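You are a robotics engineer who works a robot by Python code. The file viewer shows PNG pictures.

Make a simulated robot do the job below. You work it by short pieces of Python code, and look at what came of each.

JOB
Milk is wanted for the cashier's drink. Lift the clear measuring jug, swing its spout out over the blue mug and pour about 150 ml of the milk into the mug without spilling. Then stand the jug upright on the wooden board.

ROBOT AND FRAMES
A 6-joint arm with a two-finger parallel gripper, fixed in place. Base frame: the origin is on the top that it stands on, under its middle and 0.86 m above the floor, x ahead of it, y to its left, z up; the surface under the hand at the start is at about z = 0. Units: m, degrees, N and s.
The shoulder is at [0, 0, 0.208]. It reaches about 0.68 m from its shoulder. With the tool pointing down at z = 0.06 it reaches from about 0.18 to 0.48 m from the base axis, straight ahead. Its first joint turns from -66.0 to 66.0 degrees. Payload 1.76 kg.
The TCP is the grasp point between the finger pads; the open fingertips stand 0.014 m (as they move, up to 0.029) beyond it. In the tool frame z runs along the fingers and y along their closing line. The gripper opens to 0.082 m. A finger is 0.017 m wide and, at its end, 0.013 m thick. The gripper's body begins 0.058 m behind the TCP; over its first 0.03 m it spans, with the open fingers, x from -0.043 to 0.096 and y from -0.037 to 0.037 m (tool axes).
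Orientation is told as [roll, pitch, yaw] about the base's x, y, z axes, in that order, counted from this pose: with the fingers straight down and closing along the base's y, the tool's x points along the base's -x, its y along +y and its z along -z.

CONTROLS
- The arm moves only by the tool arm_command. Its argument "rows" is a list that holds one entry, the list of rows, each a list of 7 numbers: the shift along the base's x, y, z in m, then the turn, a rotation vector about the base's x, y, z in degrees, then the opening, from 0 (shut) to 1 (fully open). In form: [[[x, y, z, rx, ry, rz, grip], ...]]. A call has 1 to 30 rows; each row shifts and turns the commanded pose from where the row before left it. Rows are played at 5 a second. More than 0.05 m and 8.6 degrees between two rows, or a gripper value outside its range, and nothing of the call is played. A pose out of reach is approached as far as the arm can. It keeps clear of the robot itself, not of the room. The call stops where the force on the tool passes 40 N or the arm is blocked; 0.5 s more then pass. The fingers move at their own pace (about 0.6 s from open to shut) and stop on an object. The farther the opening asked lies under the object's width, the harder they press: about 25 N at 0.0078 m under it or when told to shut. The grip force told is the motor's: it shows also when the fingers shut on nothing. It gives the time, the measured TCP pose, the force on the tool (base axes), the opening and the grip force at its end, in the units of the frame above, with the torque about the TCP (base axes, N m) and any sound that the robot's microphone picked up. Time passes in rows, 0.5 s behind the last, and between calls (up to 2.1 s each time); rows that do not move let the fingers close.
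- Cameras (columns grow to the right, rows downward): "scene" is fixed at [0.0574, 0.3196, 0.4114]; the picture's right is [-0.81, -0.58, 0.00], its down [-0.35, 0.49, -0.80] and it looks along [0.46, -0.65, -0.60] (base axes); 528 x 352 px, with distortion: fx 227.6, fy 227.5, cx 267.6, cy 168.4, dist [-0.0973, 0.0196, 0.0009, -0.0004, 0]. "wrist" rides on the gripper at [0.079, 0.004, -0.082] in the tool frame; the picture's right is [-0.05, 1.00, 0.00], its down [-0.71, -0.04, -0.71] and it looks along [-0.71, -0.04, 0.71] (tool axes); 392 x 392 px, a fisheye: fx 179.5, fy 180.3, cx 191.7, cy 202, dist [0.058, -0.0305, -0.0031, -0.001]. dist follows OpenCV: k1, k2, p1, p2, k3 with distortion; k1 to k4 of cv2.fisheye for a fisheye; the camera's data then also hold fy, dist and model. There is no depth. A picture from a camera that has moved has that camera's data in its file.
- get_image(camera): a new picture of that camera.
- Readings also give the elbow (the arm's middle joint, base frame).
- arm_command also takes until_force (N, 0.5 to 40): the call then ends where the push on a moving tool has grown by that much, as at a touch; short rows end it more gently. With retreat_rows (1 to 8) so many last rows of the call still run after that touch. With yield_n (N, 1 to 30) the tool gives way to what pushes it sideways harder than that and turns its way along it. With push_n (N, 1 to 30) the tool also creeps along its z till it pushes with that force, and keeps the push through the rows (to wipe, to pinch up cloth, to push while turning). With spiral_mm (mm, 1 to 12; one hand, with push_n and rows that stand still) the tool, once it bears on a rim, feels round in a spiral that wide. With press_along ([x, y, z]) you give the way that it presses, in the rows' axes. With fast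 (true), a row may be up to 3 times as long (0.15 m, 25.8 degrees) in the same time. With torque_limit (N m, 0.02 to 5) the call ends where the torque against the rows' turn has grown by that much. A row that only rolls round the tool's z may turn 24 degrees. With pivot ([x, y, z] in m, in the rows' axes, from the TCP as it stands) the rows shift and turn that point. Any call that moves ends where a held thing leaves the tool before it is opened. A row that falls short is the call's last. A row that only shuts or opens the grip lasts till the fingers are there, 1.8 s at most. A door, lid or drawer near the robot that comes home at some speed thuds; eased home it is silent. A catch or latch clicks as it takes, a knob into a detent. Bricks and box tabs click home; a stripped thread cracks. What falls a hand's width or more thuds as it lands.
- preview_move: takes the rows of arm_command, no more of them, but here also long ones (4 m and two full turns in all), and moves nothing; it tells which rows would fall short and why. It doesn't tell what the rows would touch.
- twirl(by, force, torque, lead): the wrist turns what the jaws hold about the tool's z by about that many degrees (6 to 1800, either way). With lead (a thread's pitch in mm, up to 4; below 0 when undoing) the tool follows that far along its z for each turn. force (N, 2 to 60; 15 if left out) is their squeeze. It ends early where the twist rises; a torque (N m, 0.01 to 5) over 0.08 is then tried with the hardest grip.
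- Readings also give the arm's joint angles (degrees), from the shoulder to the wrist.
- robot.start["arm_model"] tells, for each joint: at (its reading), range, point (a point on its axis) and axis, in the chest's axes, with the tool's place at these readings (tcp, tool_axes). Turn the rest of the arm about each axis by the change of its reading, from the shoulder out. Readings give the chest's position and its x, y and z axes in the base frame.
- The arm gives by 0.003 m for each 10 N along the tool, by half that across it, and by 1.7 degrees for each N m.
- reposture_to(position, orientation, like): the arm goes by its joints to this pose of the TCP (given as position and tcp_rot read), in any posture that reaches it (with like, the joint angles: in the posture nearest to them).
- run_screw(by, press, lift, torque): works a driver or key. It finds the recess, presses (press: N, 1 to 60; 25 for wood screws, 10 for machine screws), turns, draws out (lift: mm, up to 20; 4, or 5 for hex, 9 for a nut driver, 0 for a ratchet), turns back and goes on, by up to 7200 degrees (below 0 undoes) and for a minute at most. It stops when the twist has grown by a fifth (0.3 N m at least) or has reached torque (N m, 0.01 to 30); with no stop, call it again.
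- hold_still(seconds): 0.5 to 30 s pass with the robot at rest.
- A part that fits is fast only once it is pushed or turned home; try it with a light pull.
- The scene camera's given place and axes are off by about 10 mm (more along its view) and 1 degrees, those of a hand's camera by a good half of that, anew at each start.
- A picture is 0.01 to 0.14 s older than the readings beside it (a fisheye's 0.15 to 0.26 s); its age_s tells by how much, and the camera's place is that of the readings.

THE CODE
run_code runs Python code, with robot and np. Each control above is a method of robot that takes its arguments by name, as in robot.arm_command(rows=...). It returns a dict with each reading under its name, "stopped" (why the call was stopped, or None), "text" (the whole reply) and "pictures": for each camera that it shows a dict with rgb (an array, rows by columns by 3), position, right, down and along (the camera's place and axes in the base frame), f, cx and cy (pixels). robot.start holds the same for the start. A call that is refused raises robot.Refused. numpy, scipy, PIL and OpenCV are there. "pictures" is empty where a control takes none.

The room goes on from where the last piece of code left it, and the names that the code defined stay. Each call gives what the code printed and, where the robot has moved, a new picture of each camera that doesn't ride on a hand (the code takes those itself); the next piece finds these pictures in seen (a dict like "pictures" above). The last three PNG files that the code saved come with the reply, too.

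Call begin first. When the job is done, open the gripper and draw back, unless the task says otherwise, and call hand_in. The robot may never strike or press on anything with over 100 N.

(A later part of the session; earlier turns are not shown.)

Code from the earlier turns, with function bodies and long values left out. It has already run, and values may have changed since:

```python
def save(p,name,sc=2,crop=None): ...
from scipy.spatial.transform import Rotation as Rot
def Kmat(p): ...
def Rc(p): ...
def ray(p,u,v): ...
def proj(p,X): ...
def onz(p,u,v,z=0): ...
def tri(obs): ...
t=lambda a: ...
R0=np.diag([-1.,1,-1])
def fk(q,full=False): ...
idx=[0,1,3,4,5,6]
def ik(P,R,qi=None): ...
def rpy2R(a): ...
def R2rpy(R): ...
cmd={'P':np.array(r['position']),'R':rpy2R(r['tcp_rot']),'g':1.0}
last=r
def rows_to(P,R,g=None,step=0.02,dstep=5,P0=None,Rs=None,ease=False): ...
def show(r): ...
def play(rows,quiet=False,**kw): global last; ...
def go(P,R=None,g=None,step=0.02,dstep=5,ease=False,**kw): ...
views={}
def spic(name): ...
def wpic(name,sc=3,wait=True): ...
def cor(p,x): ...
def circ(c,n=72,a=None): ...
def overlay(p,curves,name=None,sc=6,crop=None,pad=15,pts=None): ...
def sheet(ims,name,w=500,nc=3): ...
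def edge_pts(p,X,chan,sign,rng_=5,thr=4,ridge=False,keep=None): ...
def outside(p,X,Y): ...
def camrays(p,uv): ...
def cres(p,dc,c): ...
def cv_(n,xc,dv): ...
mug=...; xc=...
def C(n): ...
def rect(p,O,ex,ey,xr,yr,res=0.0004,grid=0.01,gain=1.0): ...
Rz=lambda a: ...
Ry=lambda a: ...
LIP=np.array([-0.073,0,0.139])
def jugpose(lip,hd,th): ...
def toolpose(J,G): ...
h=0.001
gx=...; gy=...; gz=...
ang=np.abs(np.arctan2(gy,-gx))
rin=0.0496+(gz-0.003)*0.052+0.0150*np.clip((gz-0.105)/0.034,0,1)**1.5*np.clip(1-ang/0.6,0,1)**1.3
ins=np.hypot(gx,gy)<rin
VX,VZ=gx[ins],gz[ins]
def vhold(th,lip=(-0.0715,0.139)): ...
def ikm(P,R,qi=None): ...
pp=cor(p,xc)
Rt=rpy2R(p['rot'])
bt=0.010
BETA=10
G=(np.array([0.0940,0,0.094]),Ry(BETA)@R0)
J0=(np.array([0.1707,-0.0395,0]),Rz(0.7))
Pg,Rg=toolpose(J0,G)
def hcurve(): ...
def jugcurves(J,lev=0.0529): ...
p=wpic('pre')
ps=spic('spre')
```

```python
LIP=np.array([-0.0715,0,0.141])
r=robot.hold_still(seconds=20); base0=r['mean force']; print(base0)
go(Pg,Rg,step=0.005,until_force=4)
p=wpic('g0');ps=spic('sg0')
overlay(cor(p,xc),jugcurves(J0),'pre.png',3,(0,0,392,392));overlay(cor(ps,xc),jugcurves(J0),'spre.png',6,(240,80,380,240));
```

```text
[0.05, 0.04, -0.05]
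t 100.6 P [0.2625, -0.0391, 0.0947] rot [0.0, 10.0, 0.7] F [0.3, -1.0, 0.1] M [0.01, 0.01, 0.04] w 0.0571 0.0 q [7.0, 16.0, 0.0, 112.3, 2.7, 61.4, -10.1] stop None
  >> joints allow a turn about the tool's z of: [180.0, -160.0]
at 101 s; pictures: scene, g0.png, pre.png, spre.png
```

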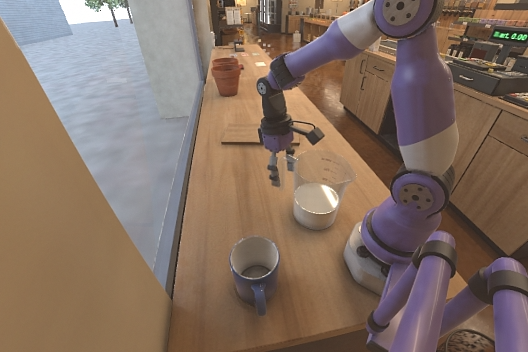

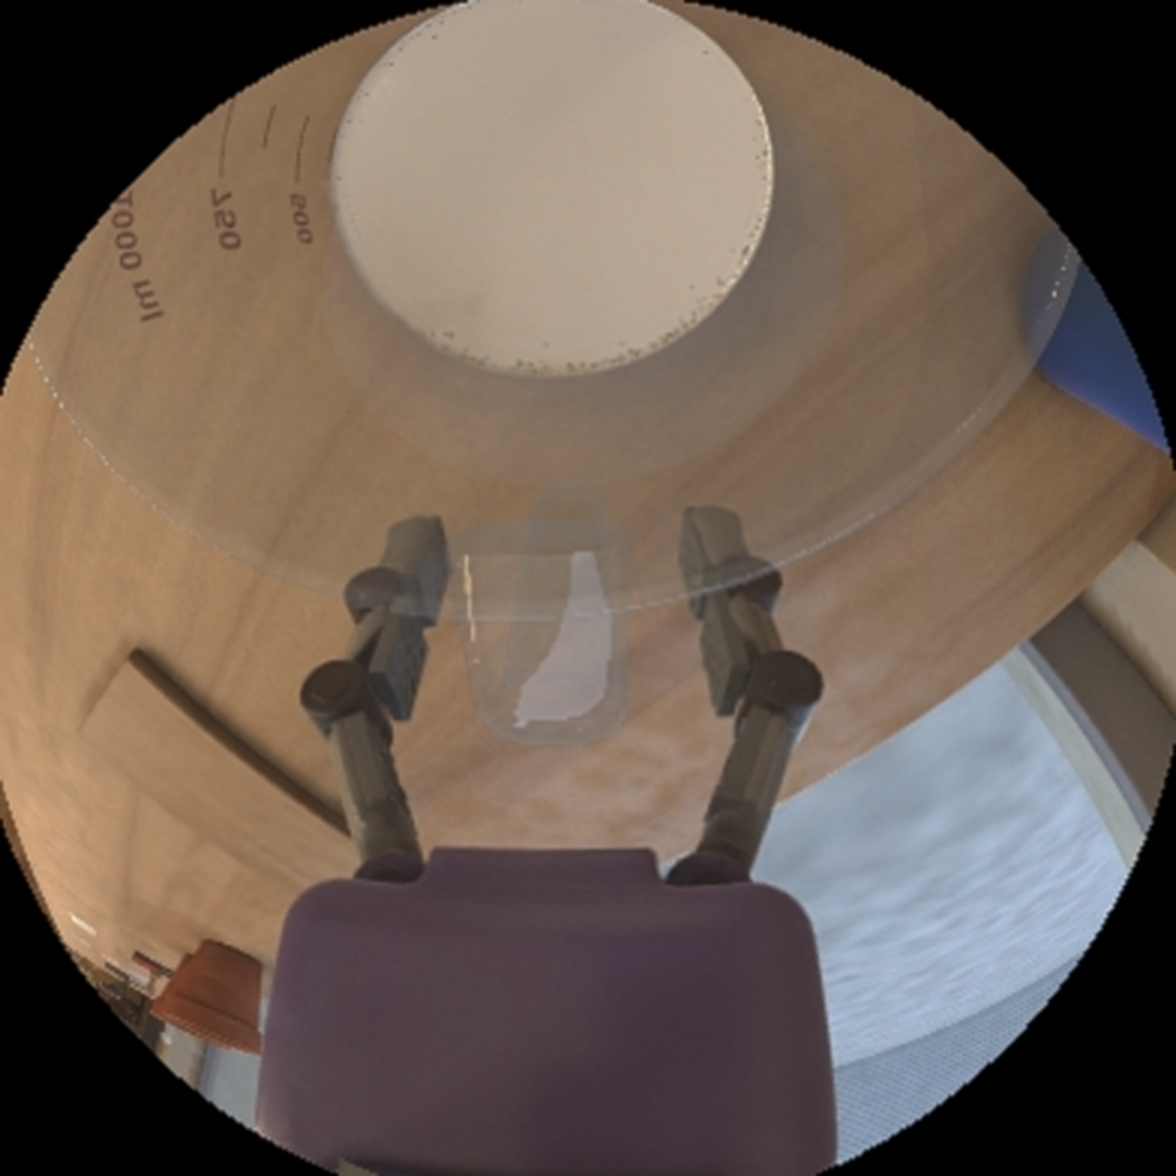

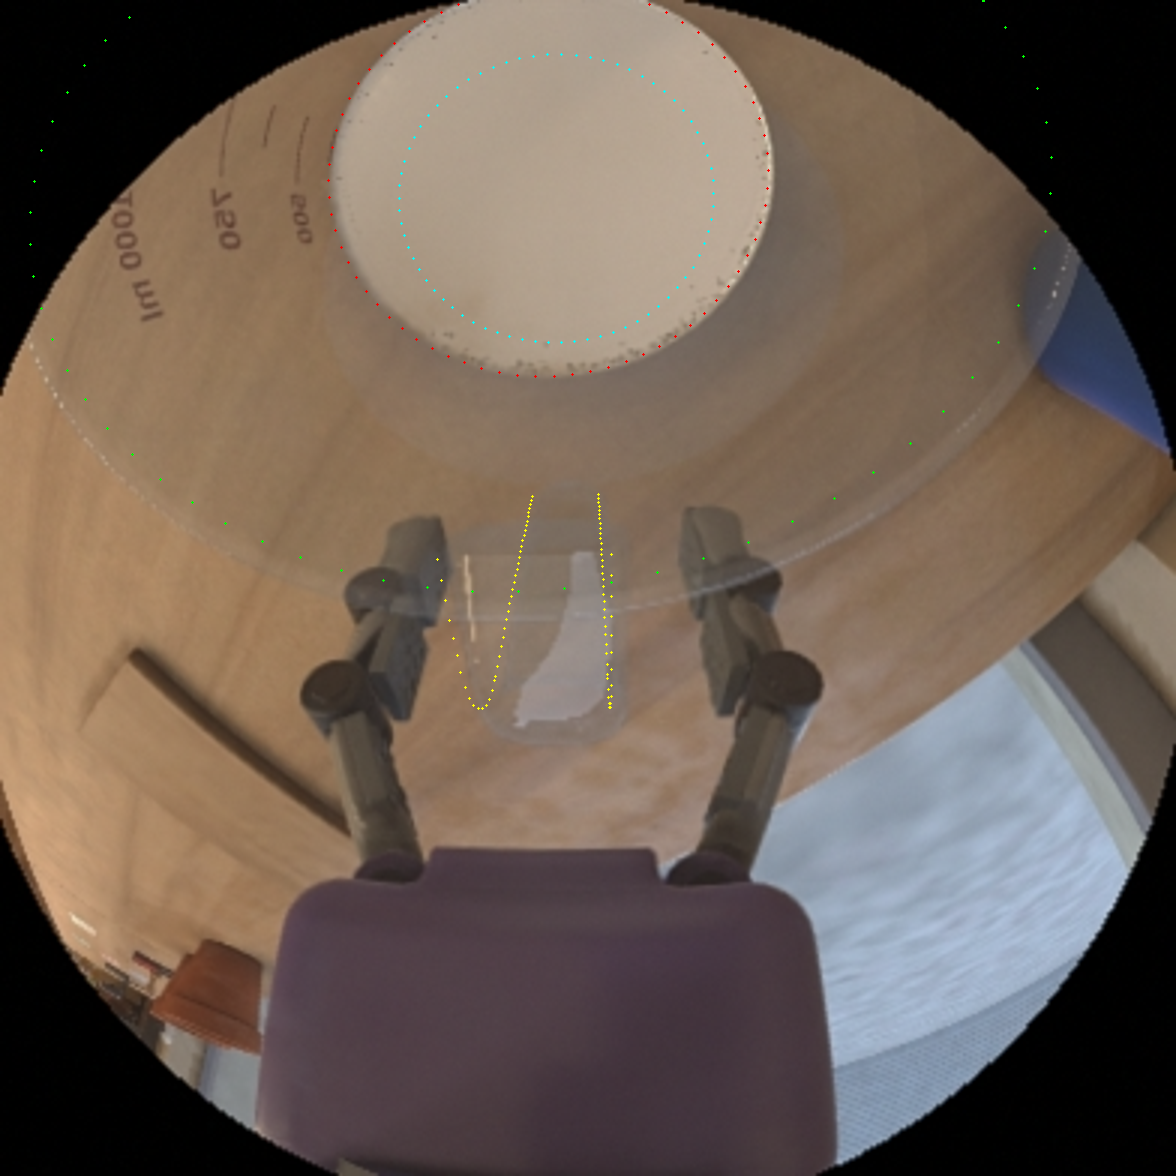

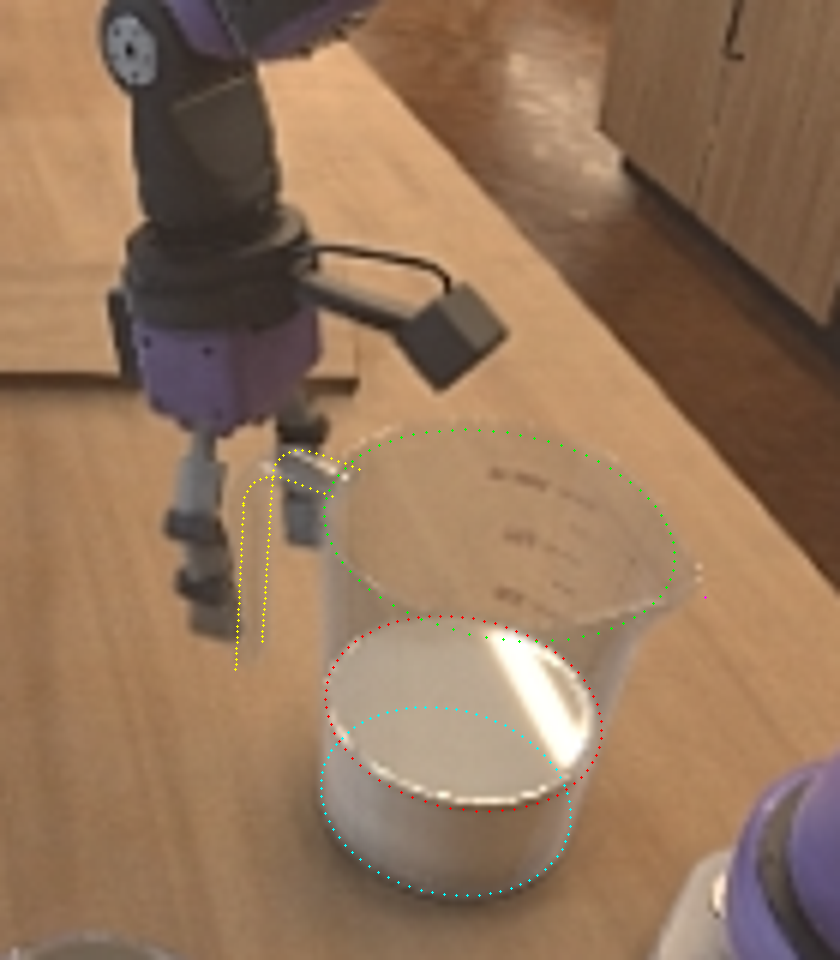

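```python
go(cmd['P']+[0.002,0,0])
play([[0,0,0,0,0,0,g_] for g_ in [0.55,0.42,0.34,0.29,0.25,0.2,0.1,0,0,0,0,0]])
p=wpic('g1',3);ps=spic('sg1')
Pq,Rq=p['tcp'],rpy2R(p['rot'])
go(cmd['P']+[0,0,0.014],step=0.002)
r=robot.hold_still(seconds=3);show(r)
p=wpic('g2',3);ps=spic('sg2')
overlay(cor(ps,xc),jugcurves((J0[0]+[0,0,0.014],J0[1])),'spre.png',6,(240,80,380,240));
```

```text
t 101.7 P [0.2646, -0.0392, 0.0961] rot [0.0, 10.0, 0.7] F [0.4, 0.6, 1.0] M [0.02, 0.02, 0.0] w 0.0571 0.1 q [6.9, 16.5, 0.0, 111.6, 2.7, 61.7, -10.0] stop None
  >> joints allow a turn about the tool's z of: [180.0, -160.0]
t 105.3 P [0.2646, -0.0392, 0.0961] rot [0.0, 9.9, 0.7] F [-0.07, -0.13, -0.03] M [0.02, 0.03, 0.05] w 0.0223 24.9 q [6.9, 16.5, 0.0, 111.6, 2.7, 61.6, -10.0] stop None
  >> joints allow a turn about the tool's z of: [180.0, -160.0]
t 107.6 P [0.2639, -0.0404, 0.1094] rot [0.1, 9.7, 0.8] F [-1.2, 0.1, -2.7] M [0.02, -0.06, -0.06] w 0.0223 24.7 q [7.0, 14.5, 0.0, 110.8, 2.9, 64.3, -10.3] stop None
  >> joints allow a turn about the tool's z of: [180.0, -160.0]
t 110.6 P [0.2639, -0.0404, 0.1095] rot [0.1, 9.7, 0.8] F [-0.69, -0.08, -2.88] M [0.02, -0.07, 0.04] w 0.0223 24.6 q [7.0, 14.6, 0.0, 110.7, 2.9, 64.4, -10.3] stop None
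at 111 s; pictures: scene, g1.png, g2.png, spre.png
```

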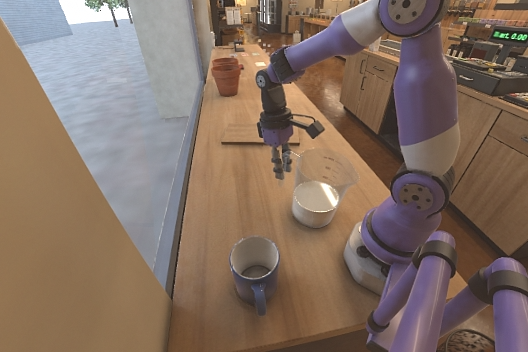

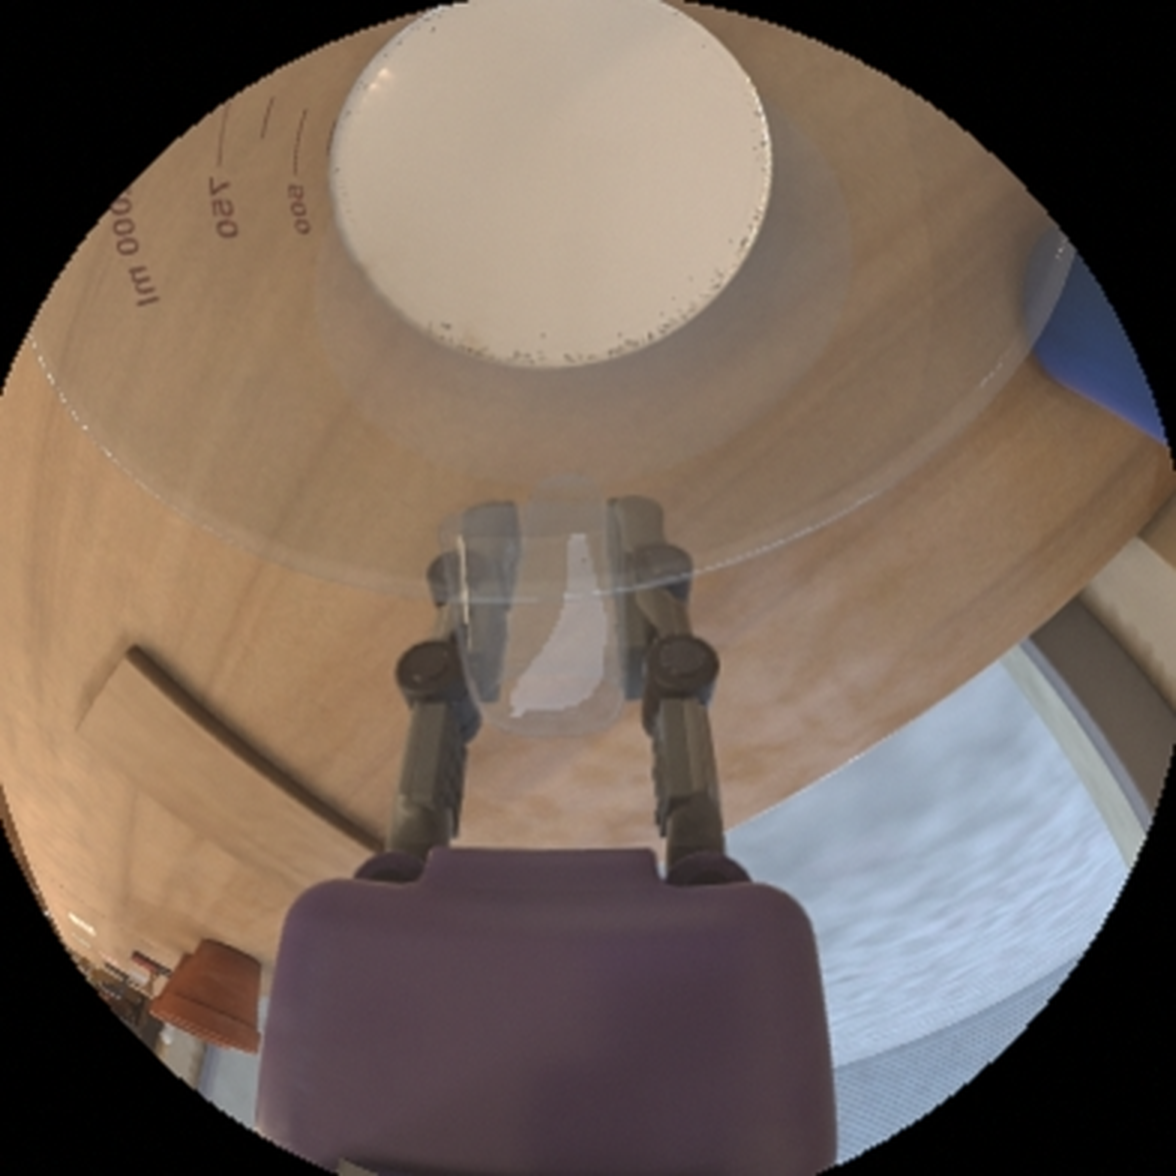

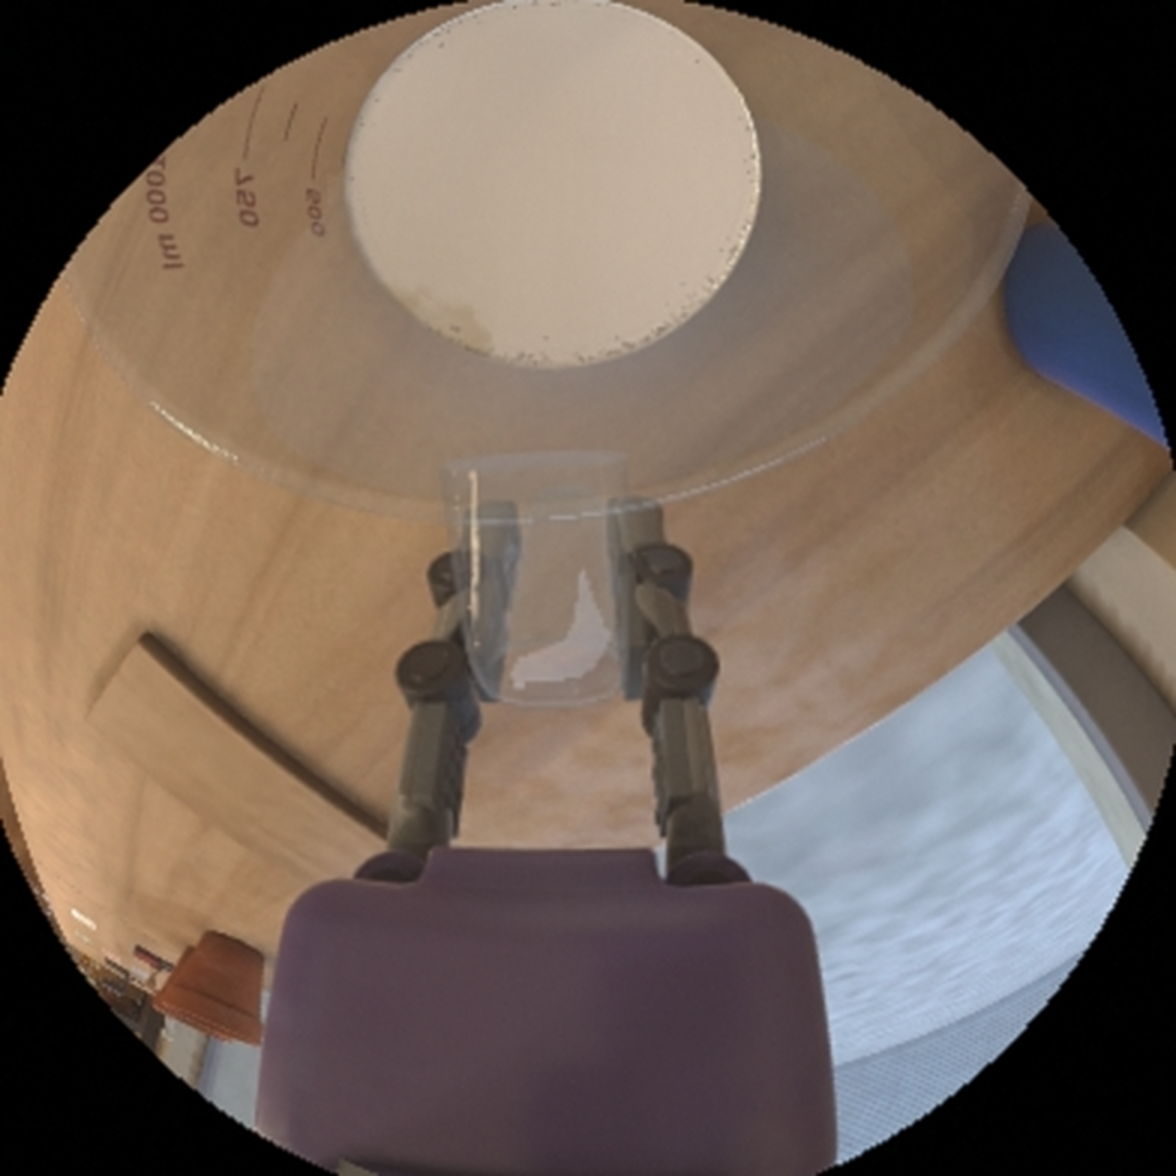

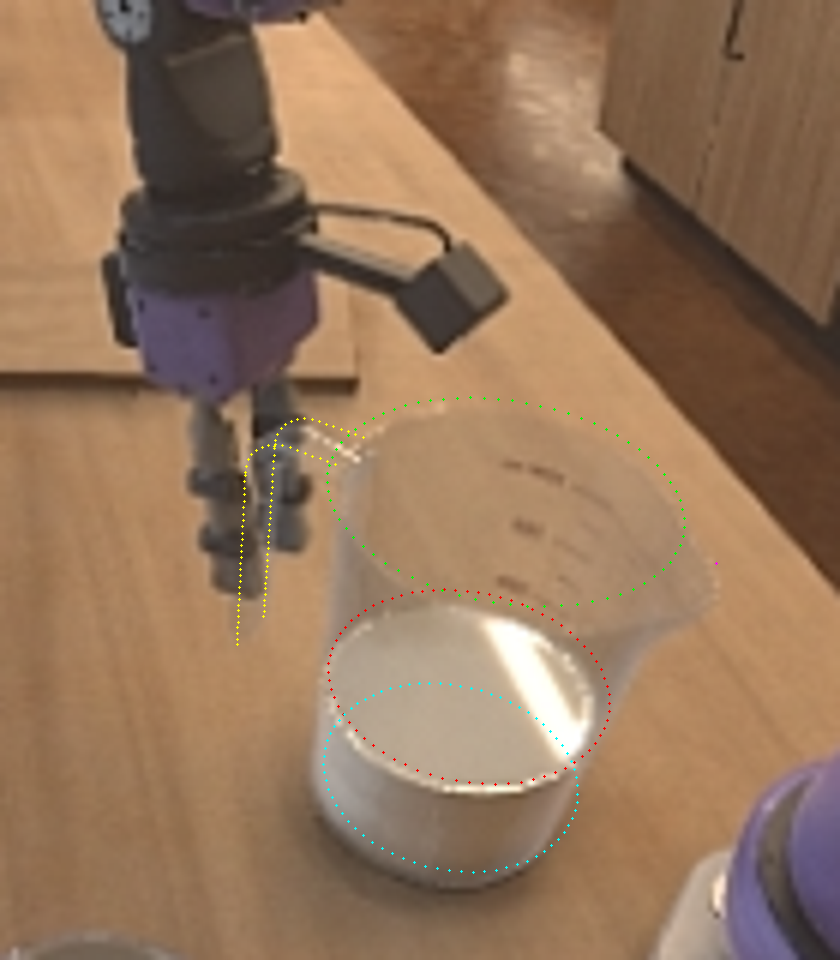

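```python
go(cmd['P']-[0,0,0.0135],step=0.002)
r=robot.hold_still(seconds=2);show(r)
play([[0,0,0,0,0,0,g_] for g_ in [0.15,0.22,0.26,0.3,0.35,0.45,0.6,0.7,0.7,0.7]])
p=wpic('g3',3);ps=spic('sg3')
overlay(cor(ps,xc),jugcurves(J0),'spre.png',6,(240,80,380,240));
def Gb(al,side,zc=0.08,dep=0.010,camup=True,hx=0.094):
    a=np.radians(al); z=np.array([0,side*np.cos(a),-np.sin(a)]); x=np.array([0,side*np.sin(a),np.cos(a)])*(1 if camup else -1)
    R=np.c_[x,np.cross(z,x),z]; return np.array([hx,0,zc])-z*dep,R
def ikm(P,R,qi=None):
    seeds=[qi] if qi is not None else []
    Wp=P-0.194*R[:,2]; az=-np.degrees(np.arctan2(Wp[1],Wp[0]))
    seeds+=[np.array([np.clip(az,-60,60),20,0,95,0,50,j]) for j in (0,120,-120)]
    best=None
    for s_ in seeds:
        q,e=ik(P,R,s_)
        if best is None or e<best[1]-1e-4: best=(q,e)
        if e<1e-5: break
    return best
fq=lambda qe:str(qe[0][idx].round(0).astype(int))+('' if qe[1]<1e-3 else '!%.3f'%qe[1])
for side in (1,-1):
  for al in (40,50,60):
    G=Gb(al,side); print('side',side,'al',al,'grasp',fq(ikm(*toolpose(J0,G))),fq(ikm(*toolpose((J0[0]+[0,0,0.08],J0[1]),G))))
    for hd in [-60,-45,-30,-15,0]:
        o=[]
        for th in [10,30,50,62]:
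            lip=np.array([mug[0],mug[1],0.125 if th>45 else 0.16 if th>20 else 0.18])+Rz(hd)@[0.012 if th>45 else 0.03,0,0]
            o.append(fq(ikm(*toolpose(jugpose(lip,hd,th),G))))
        print('   ',hd,*o)
    print('    place',[(hd,fq(ikm(*toolpose((np.array([0.50,-0.292,0.04]),Rz(hd)),G)))) for hd in (np.array([-90,-120,-150]) if side==1 else np.array([30,60,90]))])
```

```text
t 112.8 P [0.2654, -0.0393, 0.0973] rot [0.0, 10.0, 0.9] F [2.2, 0.6, 0.3] M [0.02, 0.07, 0.02] w 0.0223 24.2 q [7.1, 16.5, 0.0, 111.3, 2.8, 62.0, -10.3] stop None
  >> joints allow a turn about the tool's z of: [180.0, -160.0]
t 114.8 P [0.2653, -0.0393, 0.0973] rot [0.0, 10.0, 0.9] F [1.25, -0.18, -0.44] M [-0.01, 0.03, 0.03] w 0.0223 24.9 q [7.1, 16.5, 0.0, 111.4, 2.8, 61.9, -10.3] stop None
t 117.9 P [0.2654, -0.0393, 0.0971] rot [0.1, 10.0, 1.0] F [0.22, 0.12, -0.15] M [-0.01, 0.02, 0.0] w 0.0577 0.0 q [7.1, 16.6, 0.0, 111.3, 2.8, 62.0, -10.3] stop None
  >> joints allow a turn about the tool's z of: [180.0, -160.0]
side 1 al 40 grasp [ 45  42  99 -74  56 103] [ 45  29 100 -84  57 118]!0.021
    -60 [ 36 -12 147 -41  11 130]!0.014 [ 19 -29 147 -22  13 131]!0.024 [-49 -32 147  47  16 142]!0.041 [-64 -30 147  63  14 138]!0.037
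    -45 [ 27   1 137 -45   9 124] [ 20 -14 144 -34   2 118] [ -9 -29 147  -3   2 121]!0.028 [-43 -34 147  33   4 125]!0.033
    -30 [ 19  14 121 -49  15 123] [ 16   0 130 -42   6 112] [  6 -17 147 -31 -10 102]!0.001 [ -5 -27 147 -18  -8 103]!0.018
    -15 [ 12  26 104 -55  23 124] [ 10  12 116 -49  12 109] [  8  -3 136 -44  -6  91] [  6 -14 144 -43 -12  85]
    0 [  4  37  85 -63  30 129] [  4  24 100 -56  18 109] [  5   8 124 -54   1  86] [  6  -1 133 -56  -6  76]
    place [(np.int64(-90), '[ 51  78  16 -41  34 172]!0.037'), (np.int64(-120), '[ 44  51  64 -11  15 172]!0.006'), (np.int64(-150), '[  28   43   79   25   12 -163]')]
side 1 al 50 grasp [ 41  33 106 -59  56  95] [ 42  26  96 -84  62 123]!0.002
    -60 [ 23 -18 146 -27  17 139] [ -2 -31 147   2  17 139]!0.007 [-59 -26 147  59  20 149]!0.019 [-64 -24 147  67  15 143]!0.029
    -45 [ 18  -3 133 -33  18 133] [  6 -18 140 -15  11 127] [-33 -27 147  27   6 133]!0.012 [-61 -26 147  56   7 136]!0.014
    -30 [ 12  10 118 -38  23 129] [  6  -5 128 -26  12 119] [-14 -21 145  -3  -4 116] [-34 -28 147  19  -4 119]!0.009
    -15 [  6  21 103 -45  30 128] [  2   7 116 -35  16 114] [ -5 -11 137 -24  -4 103] [-13 -21 145 -15 -11 100]
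    0 [ -1  32  86 -53  37 130] [ -2  17 103 -43  22 111] [ -4   0 128 -37   1  93] [ -5 -10 137 -36  -8  87]
    place [(np.int64(-90), '[ 48  76  16 -36  43 170]!0.049'), (np.int64(-120), '[ 43  57  48  -8  35 172]!0.012'), (np.int64(-150), '[  30   46   67   22   29 -167]')]
side 1 al 60 grasp [ 35  24 112 -44  54  89] [ 37  18 100 -70  65 116]
    -60 [ 12 -17 139 -14  28 146] [-16 -27 142  20  26 143] [-62 -20 145  65  24 152] [-64 -13 138  74  22 144]!0.030
    -45 [  9  -3 127 -21  29 138] [ -8 -16 134   2  21 133] [-46 -22 144  44  12 139] [-64 -19 144  64  12 140]!0.006
    -30 [  4   9 114 -27  32 133] [ -6  -6 124 -10  21 124] [-31 -19 141  20   5 125] [-52 -22 145  43   1 129]
    -15 [ -1  19 100 -34  38 130] [ -7   4 114 -19  23 117] [-21 -13 135  -1   2 112] [-34 -22 142  15  -6 113]
    0 [ -6  29  85 -42  44 129] [-10  13 103 -28  27 113] [-16  -6 128 -18   3 101] [-21 -16 138 -11  -7  98]
    place [(np.int64(-90), '[ 46  74  15 -29  52 166]!0.063'), (np.int64(-120), '[  44   78    3  -21   66 -172]!0.013'), (np.int64(-150), '[  32   53   50   21   48 -171]')]
side -1 al 40 grasp [-33  33 115  63  44 -98] [ -34   23  109   80   50 -121]
    -60 [ -7  44  71 -52 115  39]!0.028 [-10  35  77 -61 115  62]!0.068 [-20  31  85 -58 115  82]!0.099 [-26  27  89 -53 115  91]!0.127
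    -45 [-13  48  61 -58 115  35]!0.052 [-14  40  66 -67 115  56]!0.088 [-43  29  98  84  51 -58]!0.108 [-48  25 104  84  47 -48]!0.134
    -30 [-18  52  51 -63 115  30]!0.071 [-40  39  79  84  50 -88]!0.086 [-48  32  92  84  43 -67]!0.095 [-52  26  99  84  39 -57]!0.116
    -15 [ -42   49   65   84   54 -111]!0.082 [-46  43  71  84  44 -97]!0.076 [-54  35  86  84  37 -75]!0.078 [-57  28  95  84  32 -65]!0.094
    0 [ -49   53   58   84   49 -119]!0.076 [ -52   47   64   84   40 -105]!0.064 [-60  38  81  84  32 -82]!0.058 [-63  30  91  84  27 -71]!0.070
    place [(np.int64(30), '[  10   78   16   41   34 -172]!0.035'), (np.int64(60), '[  16   51   64   11   15 -172]!0.007'), (np.int64(90), '[ 33  43  79 -25  12 163]')]
side -1 al 50 grasp [-28  25 119  52  44 -98] [ -30   16  110   70   53 -120]
    -60 [ -6  42  70 -60 115  45]!0.004 [ -9  33  76 -70 115  67]!0.052 [-41  24 104  84  58 -49]!0.092 [-27  24  89 -62 115  94]!0.125
    -45 [-12  47  59 -64 115  38]!0.025 [-34  32  85  84  57 -80]!0.063 [-45  27  98  84  49 -59]!0.081 [-50  22 105  84  44 -50]!0.109
    -30 [-18  52  48 -67 115  31]!0.041 [-40  37  76  84  51 -90]!0.057 [-50  30  92  84  42 -68]!0.066 [-54  24 100  84  36 -58]!0.089
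    -15 [-24  57  37 -71 115  24]!0.053 [-46  42  67  84  47 -99]!0.048 [-55  33  85  84  37 -76]!0.048 [-60  26  95  84  31 -66]!0.065
    0 [ -48   53   53   84   55 -122]!0.055 [ -52   46   59   84   44 -108]!0.037 [-61  36  80  84  33 -84]!0.027 [-64  29  90  84  26 -73]!0.040
    place [(np.int64(30), '[  12   76   16   35   43 -170]!0.048'), (np.int64(60), '[  18   56   49    7   35 -172]!0.013'), (np.int64(90), '[ 31  46  68 -22  29 167]')]
side -1 al 60 grasp [-21  18 121  41  44 -98] [ -23    9  112   59   57 -119]
    -60 [-21  33  83  84  76 -88]!0.019 [-30  25  93  84  63 -71]!0.037 [-43  21 105  84  54 -50]!0.068 [-49  18 111  84  50 -41]!0.104
    -45 [-12  46  59 -74 115  47] [-34  30  83  84  57 -82]!0.034 [-47  24  98  84  47 -60]!0.054 [-53  19 106  84  41 -51]!0.085
    -30 [-17  52  46 -72 115  34]!0.012 [-39  36  73  84  53 -92]!0.029 [-52  28  91  84  41 -69]!0.037 [-57  22 101  84  34 -59]!0.061
    -15 [-23  57  34 -73 115  24]!0.022 [ -45   41   63   84   50 -103]!0.021 [-56  32  84  84  37 -78]!0.018 [-62  24  97  84  29 -66]!0.036
    0 [-29  62  24 -74 115  14]!0.028 [ -51   46   53   84   49 -113]!0.013 [-61  34  80  82  34 -84] [-64  28  88  84  27 -76]!0.021
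    place [(np.int64(30), '[  15   74   15   29   52 -167]!0.062'), (np.int64(60), '[ 17  79   2  20  66 172]!0.013'), (np.int64(90), '[ 29  53  50 -21  48 171]')]
at 119 s; pictures: scene, g3.png, spre.png
```

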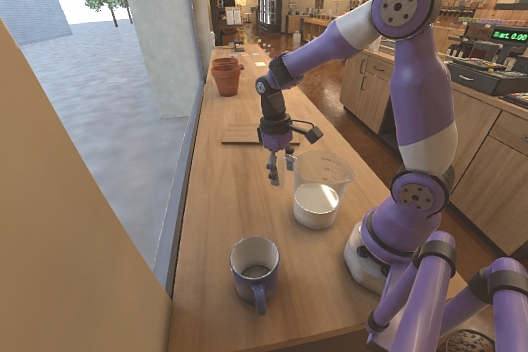

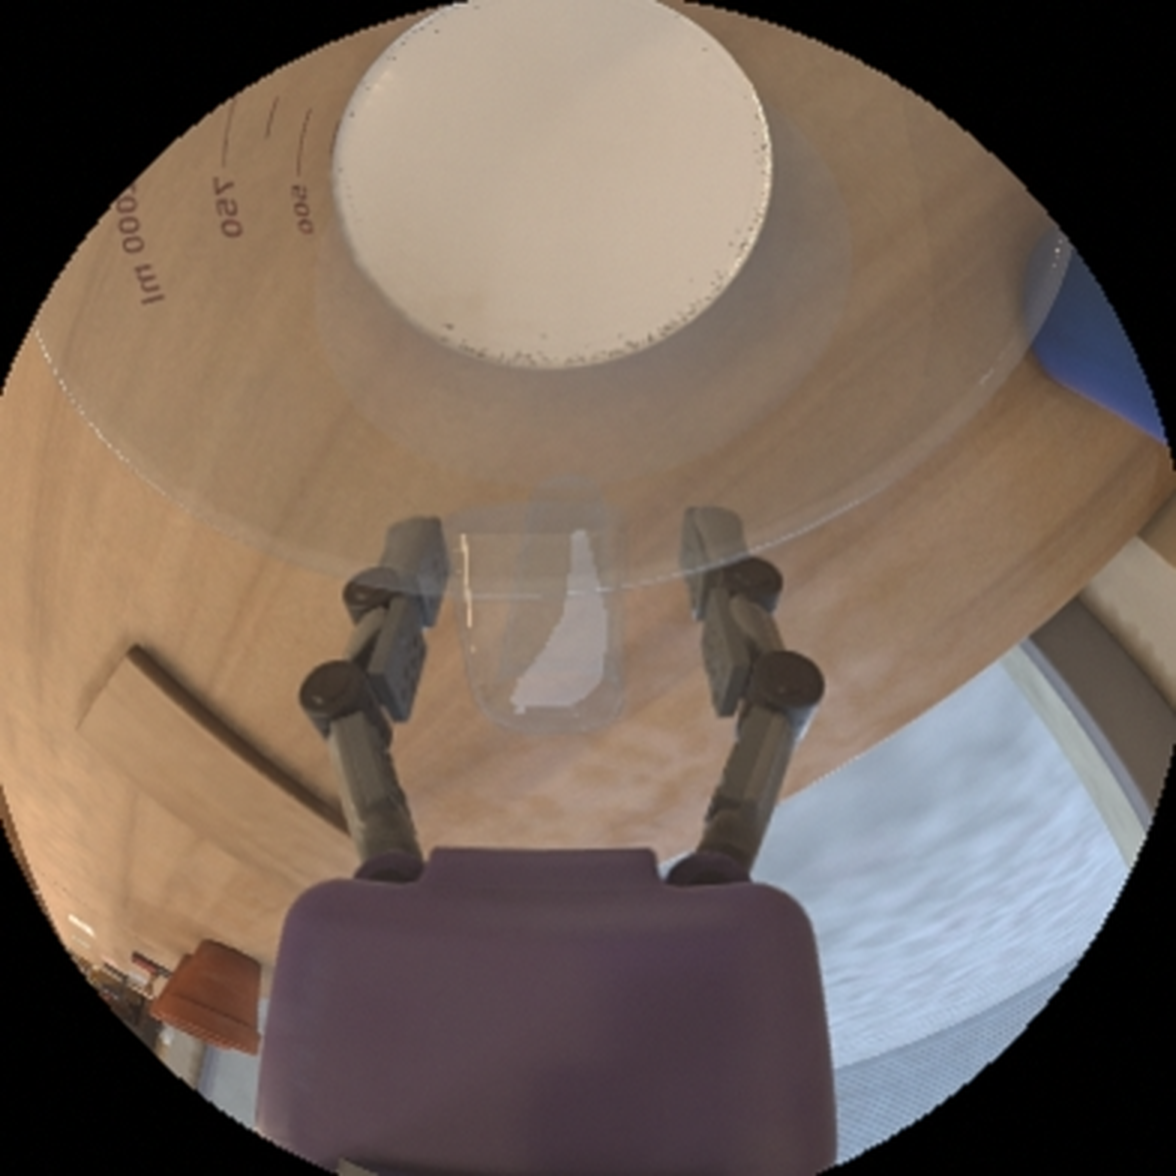

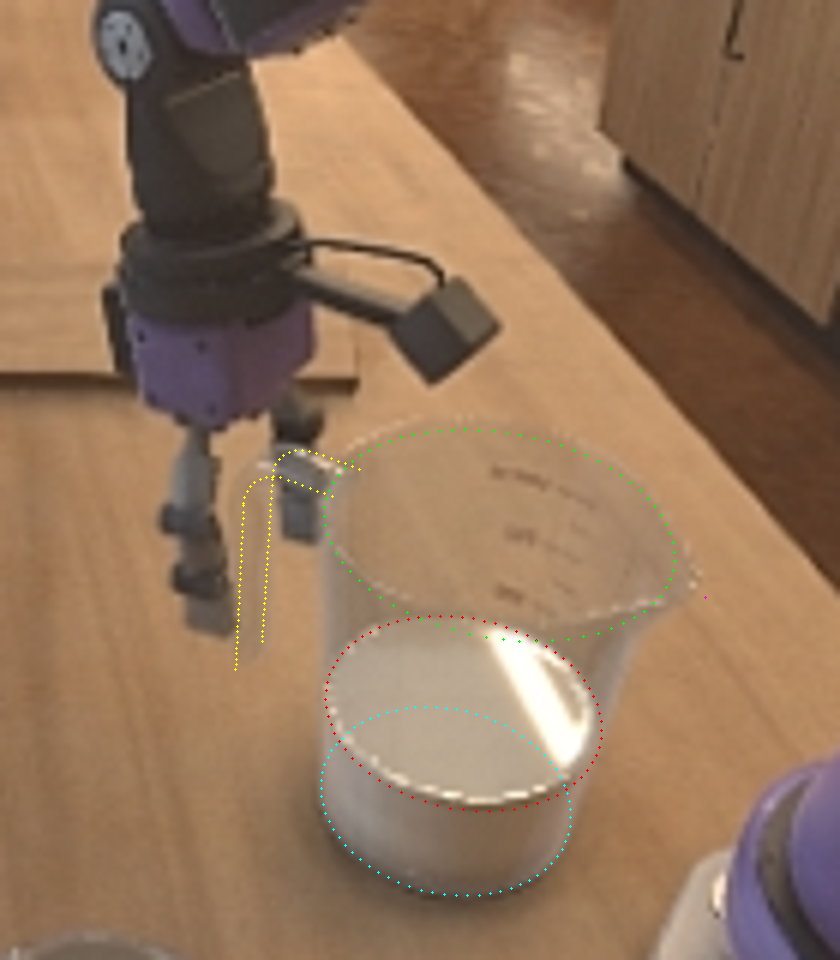

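```python
go(cmd['P']-cmd['R'][:,2]*0.11,step=0.012)
AL=50
G=Gb(AL,1,zc=0.088,dep=0.008,camup=False)
Pg,Rg=toolpose(J0,G); print(Pg,R2rpy(Rg))
print('grasp',fq(ikm(Pg,Rg)),'pre',[fq(ikm(Pg-Rg[:,2]*d,Rg)) for d in (0.03,0.06,0.09)], 'side',[fq(ikm(Pg-np.array([0,d,0]),Rg)) for d in (0.03,0.06)])
for hd in [-20,-15,-10,-5,0]:
    o=[]
    for th in [0,10,30,50,56,62]:
        lip=np.array([mug[0],mug[1],0.125 if th>45 else 0.16 if th>20 else 0.19])+Rz(hd)@[0.012 if th>45 else 0.03,0,0]
        o.append(fq(ikm(*toolpose(jugpose(lip,hd,th),G))))
    print('   ',hd,*o)
for c in [(0.509,-0.286),(0.48,-0.304)]:
    print(c,[(hd,fq(ikm(*toolpose((np.array([*c,0.05]),Rz(hd)),G)))) for hd in (-110,-120,-135,-150,-165,-180)])
for uv in [(430,575),(398,672),(357,870),(690,570),(718,665),(748,870),(290,900),(815,900)]:
    o=Rt.T@(pp['position']-views['pads']['tcp']); d=Rt.T@ray(pp,t(uv[0]),t(uv[1])); xx_=0.01 if uv[1]<880 else 0.022; print(uv,o+d*(xx_-o[0])/d[0])
```

```text
t 120.9 P [0.2828, -0.04, 0.2044] rot [0.1, 10.0, 1.0] F [-0.1, 0.5, 0.7] M [-0.07, 0.01, -0.03] w 0.0577 0.1 q [4.6, 12.2, 0.0, 90.9, 15.3, 86.8, -20.8] stop None
  >> joints allow a turn about the tool's z of: [190.0, -150.0]
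[ 0.2648 -0.0435  0.0941] [  0.  -40.   90.7]
grasp [ 40  32 106 -60  56 -83] pre ['[ 44  32  99 -70  61 -75]', '[ 47  35  90 -84  64 -61]', '[ 49  31  90 -84  65 -62]!0.018'] side ['[ 45  36  99 -65  60 -82]', '[ 49  41  90 -72  64 -77]']
    -20 [  9  24 102 -49  33 -44] [  8  16 106 -44  30 -49] [  3   2 120 -32  16 -64] [ -9 -16 140 -17  -3 -72] [-14 -21 144 -10  -6 -73] [-21 -26 147  -2  -9 -72]
    -15 [  7  28  96 -52  36 -43] [  6  20 101 -46  32 -49] [  2   5 116 -34  17 -65] [ -6 -12 138 -23  -3 -76] [-10 -18 141 -18  -6 -78] [-15 -23 145 -13 -10 -78]
    -10 [  4  32  90 -54  38 -42] [  4  23  95 -49  34 -49] [  1   9 112 -37  19 -66] [ -5  -9 135 -28  -2 -80] [ -8 -14 139 -25  -6 -82] [-11 -20 143 -22 -10 -84]
    -5 [  2  36  84 -58  41 -40] [  1  27  90 -52  36 -48] [ -1  12 107 -40  21 -67] [ -4  -5 132 -33   0 -83] [ -6 -11 136 -31  -5 -86] [ -7 -16 141 -29  -9 -88]
    0 [  0  40  77 -62  43 -38] [ -1  31  84 -55  39 -47] [ -2  16 103 -43  23 -68] [ -4  -2 128 -37   1 -86] [ -5  -7 133 -36  -3 -89] [ -5 -12 138 -36  -8 -92]
(0.509, -0.286) [(-110, '[ 45  73  14 -25  51   0]!0.010'), (-120, '[ 42  60  37 -10  43  -2]'), (-135, '[36 49 57  7 34  3]'), (-150, '[28 46 63 24 33 12]'), (-165, '[21 50 57 42 39 17]'), (-180, '[14 66 26 72 49  5]!0.003')]
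(0.48, -0.304) [(-110, '[ 50  72  16 -30  51   1]!0.006'), (-120, '[ 47  56  45 -14  39  -4]'), (-135, '[40 45 64  3 31  2]'), (-150, '[33 42 70 19 30 11]'), (-165, '[25 43 68 36 34 20]'), (-180, '[18 52 54 56 43 21]')]
(430, 575) [ 0.01   -0.0237 -0.0002]
(398, 672) [ 0.01   -0.0245 -0.0248]
(357, 870) [ 0.01   -0.0235 -0.0593]
(690, 570) [ 0.01    0.0279 -0.001 ]
(718, 665) [ 0.01    0.0292 -0.0247]
(748, 870) [ 0.01    0.0282 -0.0589]
(290, 900) [ 0.022  -0.0254 -0.0675]
(815, 900) [ 0.022   0.0317 -0.0668]
at 121 s; pictures: scene
```

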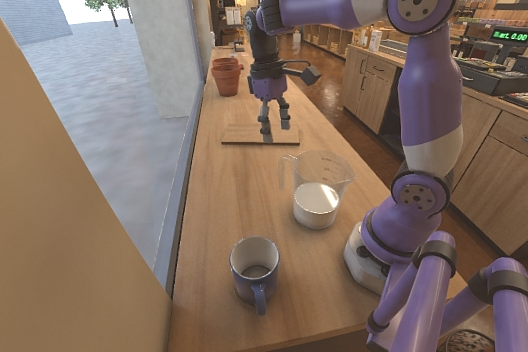

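```python
def chk(rows,q=None,pr=False):
    P=cmd['P'].copy();R=cmd['R'].copy();q=np.array(last['joint angles']) if q is None else q;Q=[];em=0
    for w_ in rows:
        P=P+w_[:3];R=Rot.from_rotvec(np.radians(w_[3:6])).as_matrix()@R
        q2,e=ik(P,R,q);em=max(em,e);Q.append(q2[idx]);q=q2
        if pr: print(P,q2[idx].round(0),round(e,4))
    Q=np.array(Q); print('n',len(rows),'err',round(em,4),'min',Q.min(0).round(0),'max',Q.max(0).round(0),'maxstep',np.abs(np.diff(Q,axis=0)).max(0).round(1))
    return em
P1=np.array([0.29,-0.12,0.17]);R1=rpy2R([0,0,90.7]);P2=np.array([0.285,-0.115,0.11]);P3=Pg-[0,0.055,0]
go(cmd['P'],g=0.32,quiet=True)
r1=rows_to([0.29,-0.12,0.20],R1)+rows_to(P1,R1,P0=np.array([0.29,-0.12,0.20]),Rs=R1)+rows_to(P2,Rg,P0=P1,Rs=R1,dstep=3)+rows_to(P3,Rg,P0=P2,Rs=Rg,step=0.008)
if chk(r1)<1e-3:
    play(r1)
    p=wpic('h0');ps=spic('sh0')
    overlay(cor(p,xc),jugcurves(J0),'pre.png',3,(0,0,392,392));overlay(cor(ps,xc),jugcurves(J0),'spre.png',6,(240,80,380,240));
```

```text
n 39 err 0.0048 min [   4.   10.   77.  -84.   63. -113.] max [ 48.  46.  99.  22.  86. -28.] maxstep [2.8 3.5 4.5 7.5 3.3 7.1]
at 122 s; pictures: scene
```

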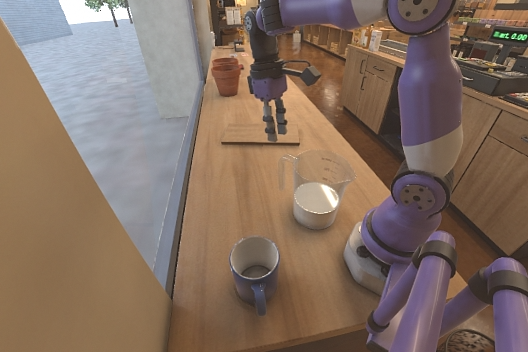

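```python
P1=np.array([0.29,-0.12,0.13]);P2=np.array([0.275,-0.112,0.094])
r1=rows_to([0.29,-0.12,0.20],R1)+rows_to(P1,R1,P0=np.array([0.29,-0.12,0.20]),Rs=R1,step=0.012)+rows_to(P2,Rg,P0=P1,Rs=R1,dstep=3)+rows_to(P3,Rg,P0=P2,Rs=Rg,step=0.006)
if chk(r1)<1e-3:
    play(r1)
    p=wpic('h0');ps=spic('sh0')
    overlay(cor(p,xc),jugcurves(J0),'pre.png',3,(0,0,392,392));overlay(cor(ps,xc),jugcurves(J0),'spre.png',6,(240,80,380,240));
```

```text
n 42 err 0.0 min [   4.   10.   83.  -78.   61. -113.] max [ 49.  45. 104.  22.  86. -28.] maxstep [2.5 3.3 3.2 5.8 2.6 7.1]
t 131.0 P [0.2628, -0.1005, 0.0972] rot [0.1, -40.3, 90.8] F [0.4, -0.4, 0.1] M [0.01, 0.0, 0.01] w 0.0263 0.1 q [48.6, 40.0, 0.0, 91.6, -71.6, 63.7, -77.2] stop None
  >> joints allow a turn about the tool's z of: [250.0, -90.0]
at 132 s; pictures: scene, h0.png, pre.png, spre.png
```

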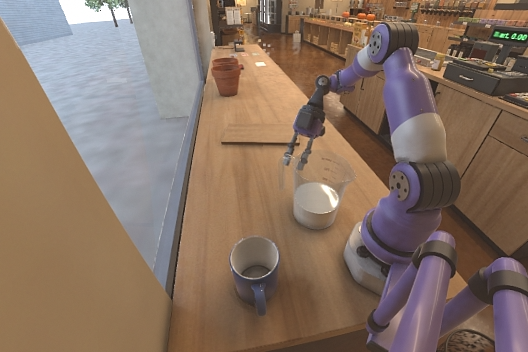

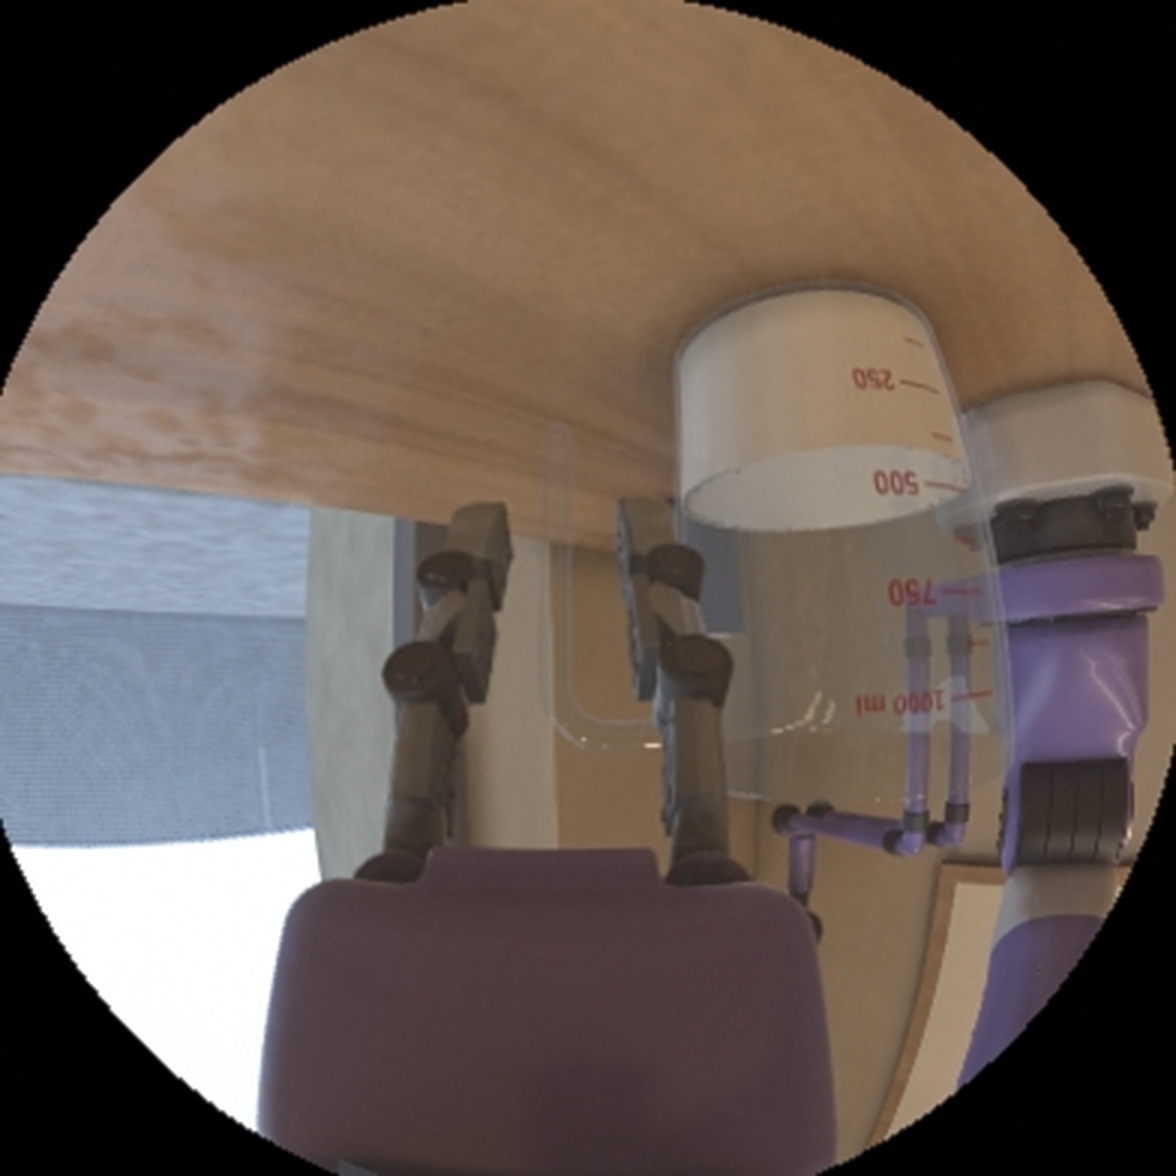

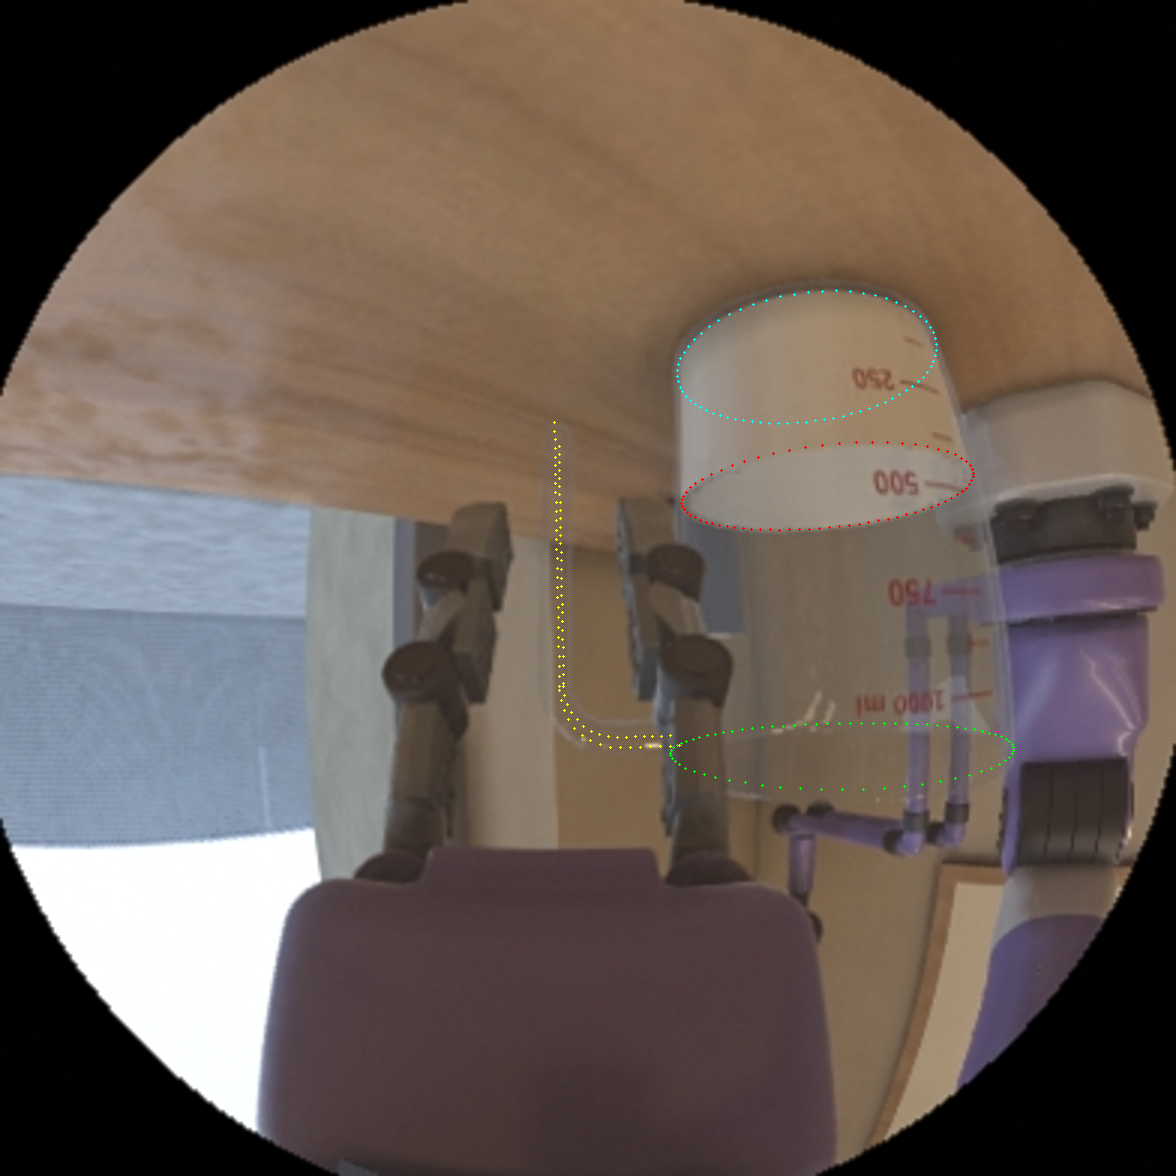

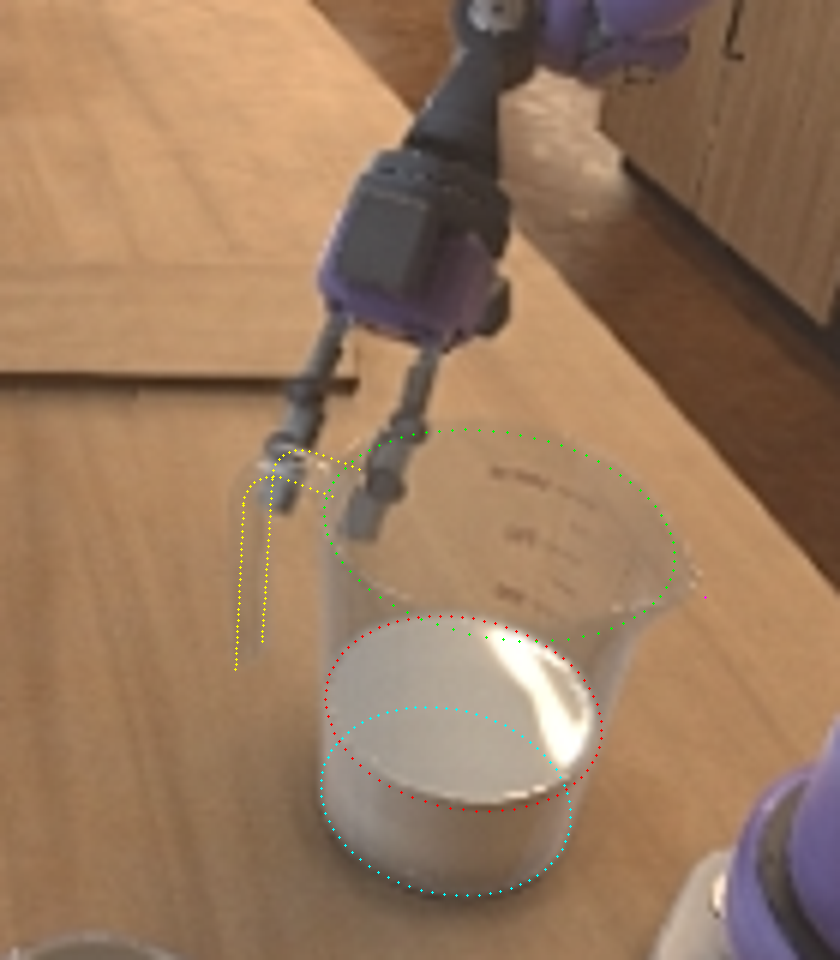

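```python
go(P3+[0.0015,0.0,-0.0015],quiet=True)
go(Pg+[0.0015,0.001,-0.0015],step=0.004,until_force=3)
p=wpic('h1');ps=spic('sh1')
overlay(cor(p,xc),jugcurves(J0),'pre.png',3,(0,0,392,392));overlay(cor(ps,xc),jugcurves(J0),'spre.png',6,(240,80,380,240));
```

```text
t 135.4 P [0.2637, -0.0454, 0.0949] rot [0.1, -40.1, 90.8] F [-0.9, -0.1, 0.0] M [-0.02, 0.03, -0.02] w 0.0263 0.1 q [40.6, 31.8, 0.0, 105.5, -60.6, 56.4, -83.3] stop None
  >> joints allow a turn about the tool's z of: [250.0, -80.0]
at 136 s; pictures: scene, h1.png, pre.png, spre.png
```

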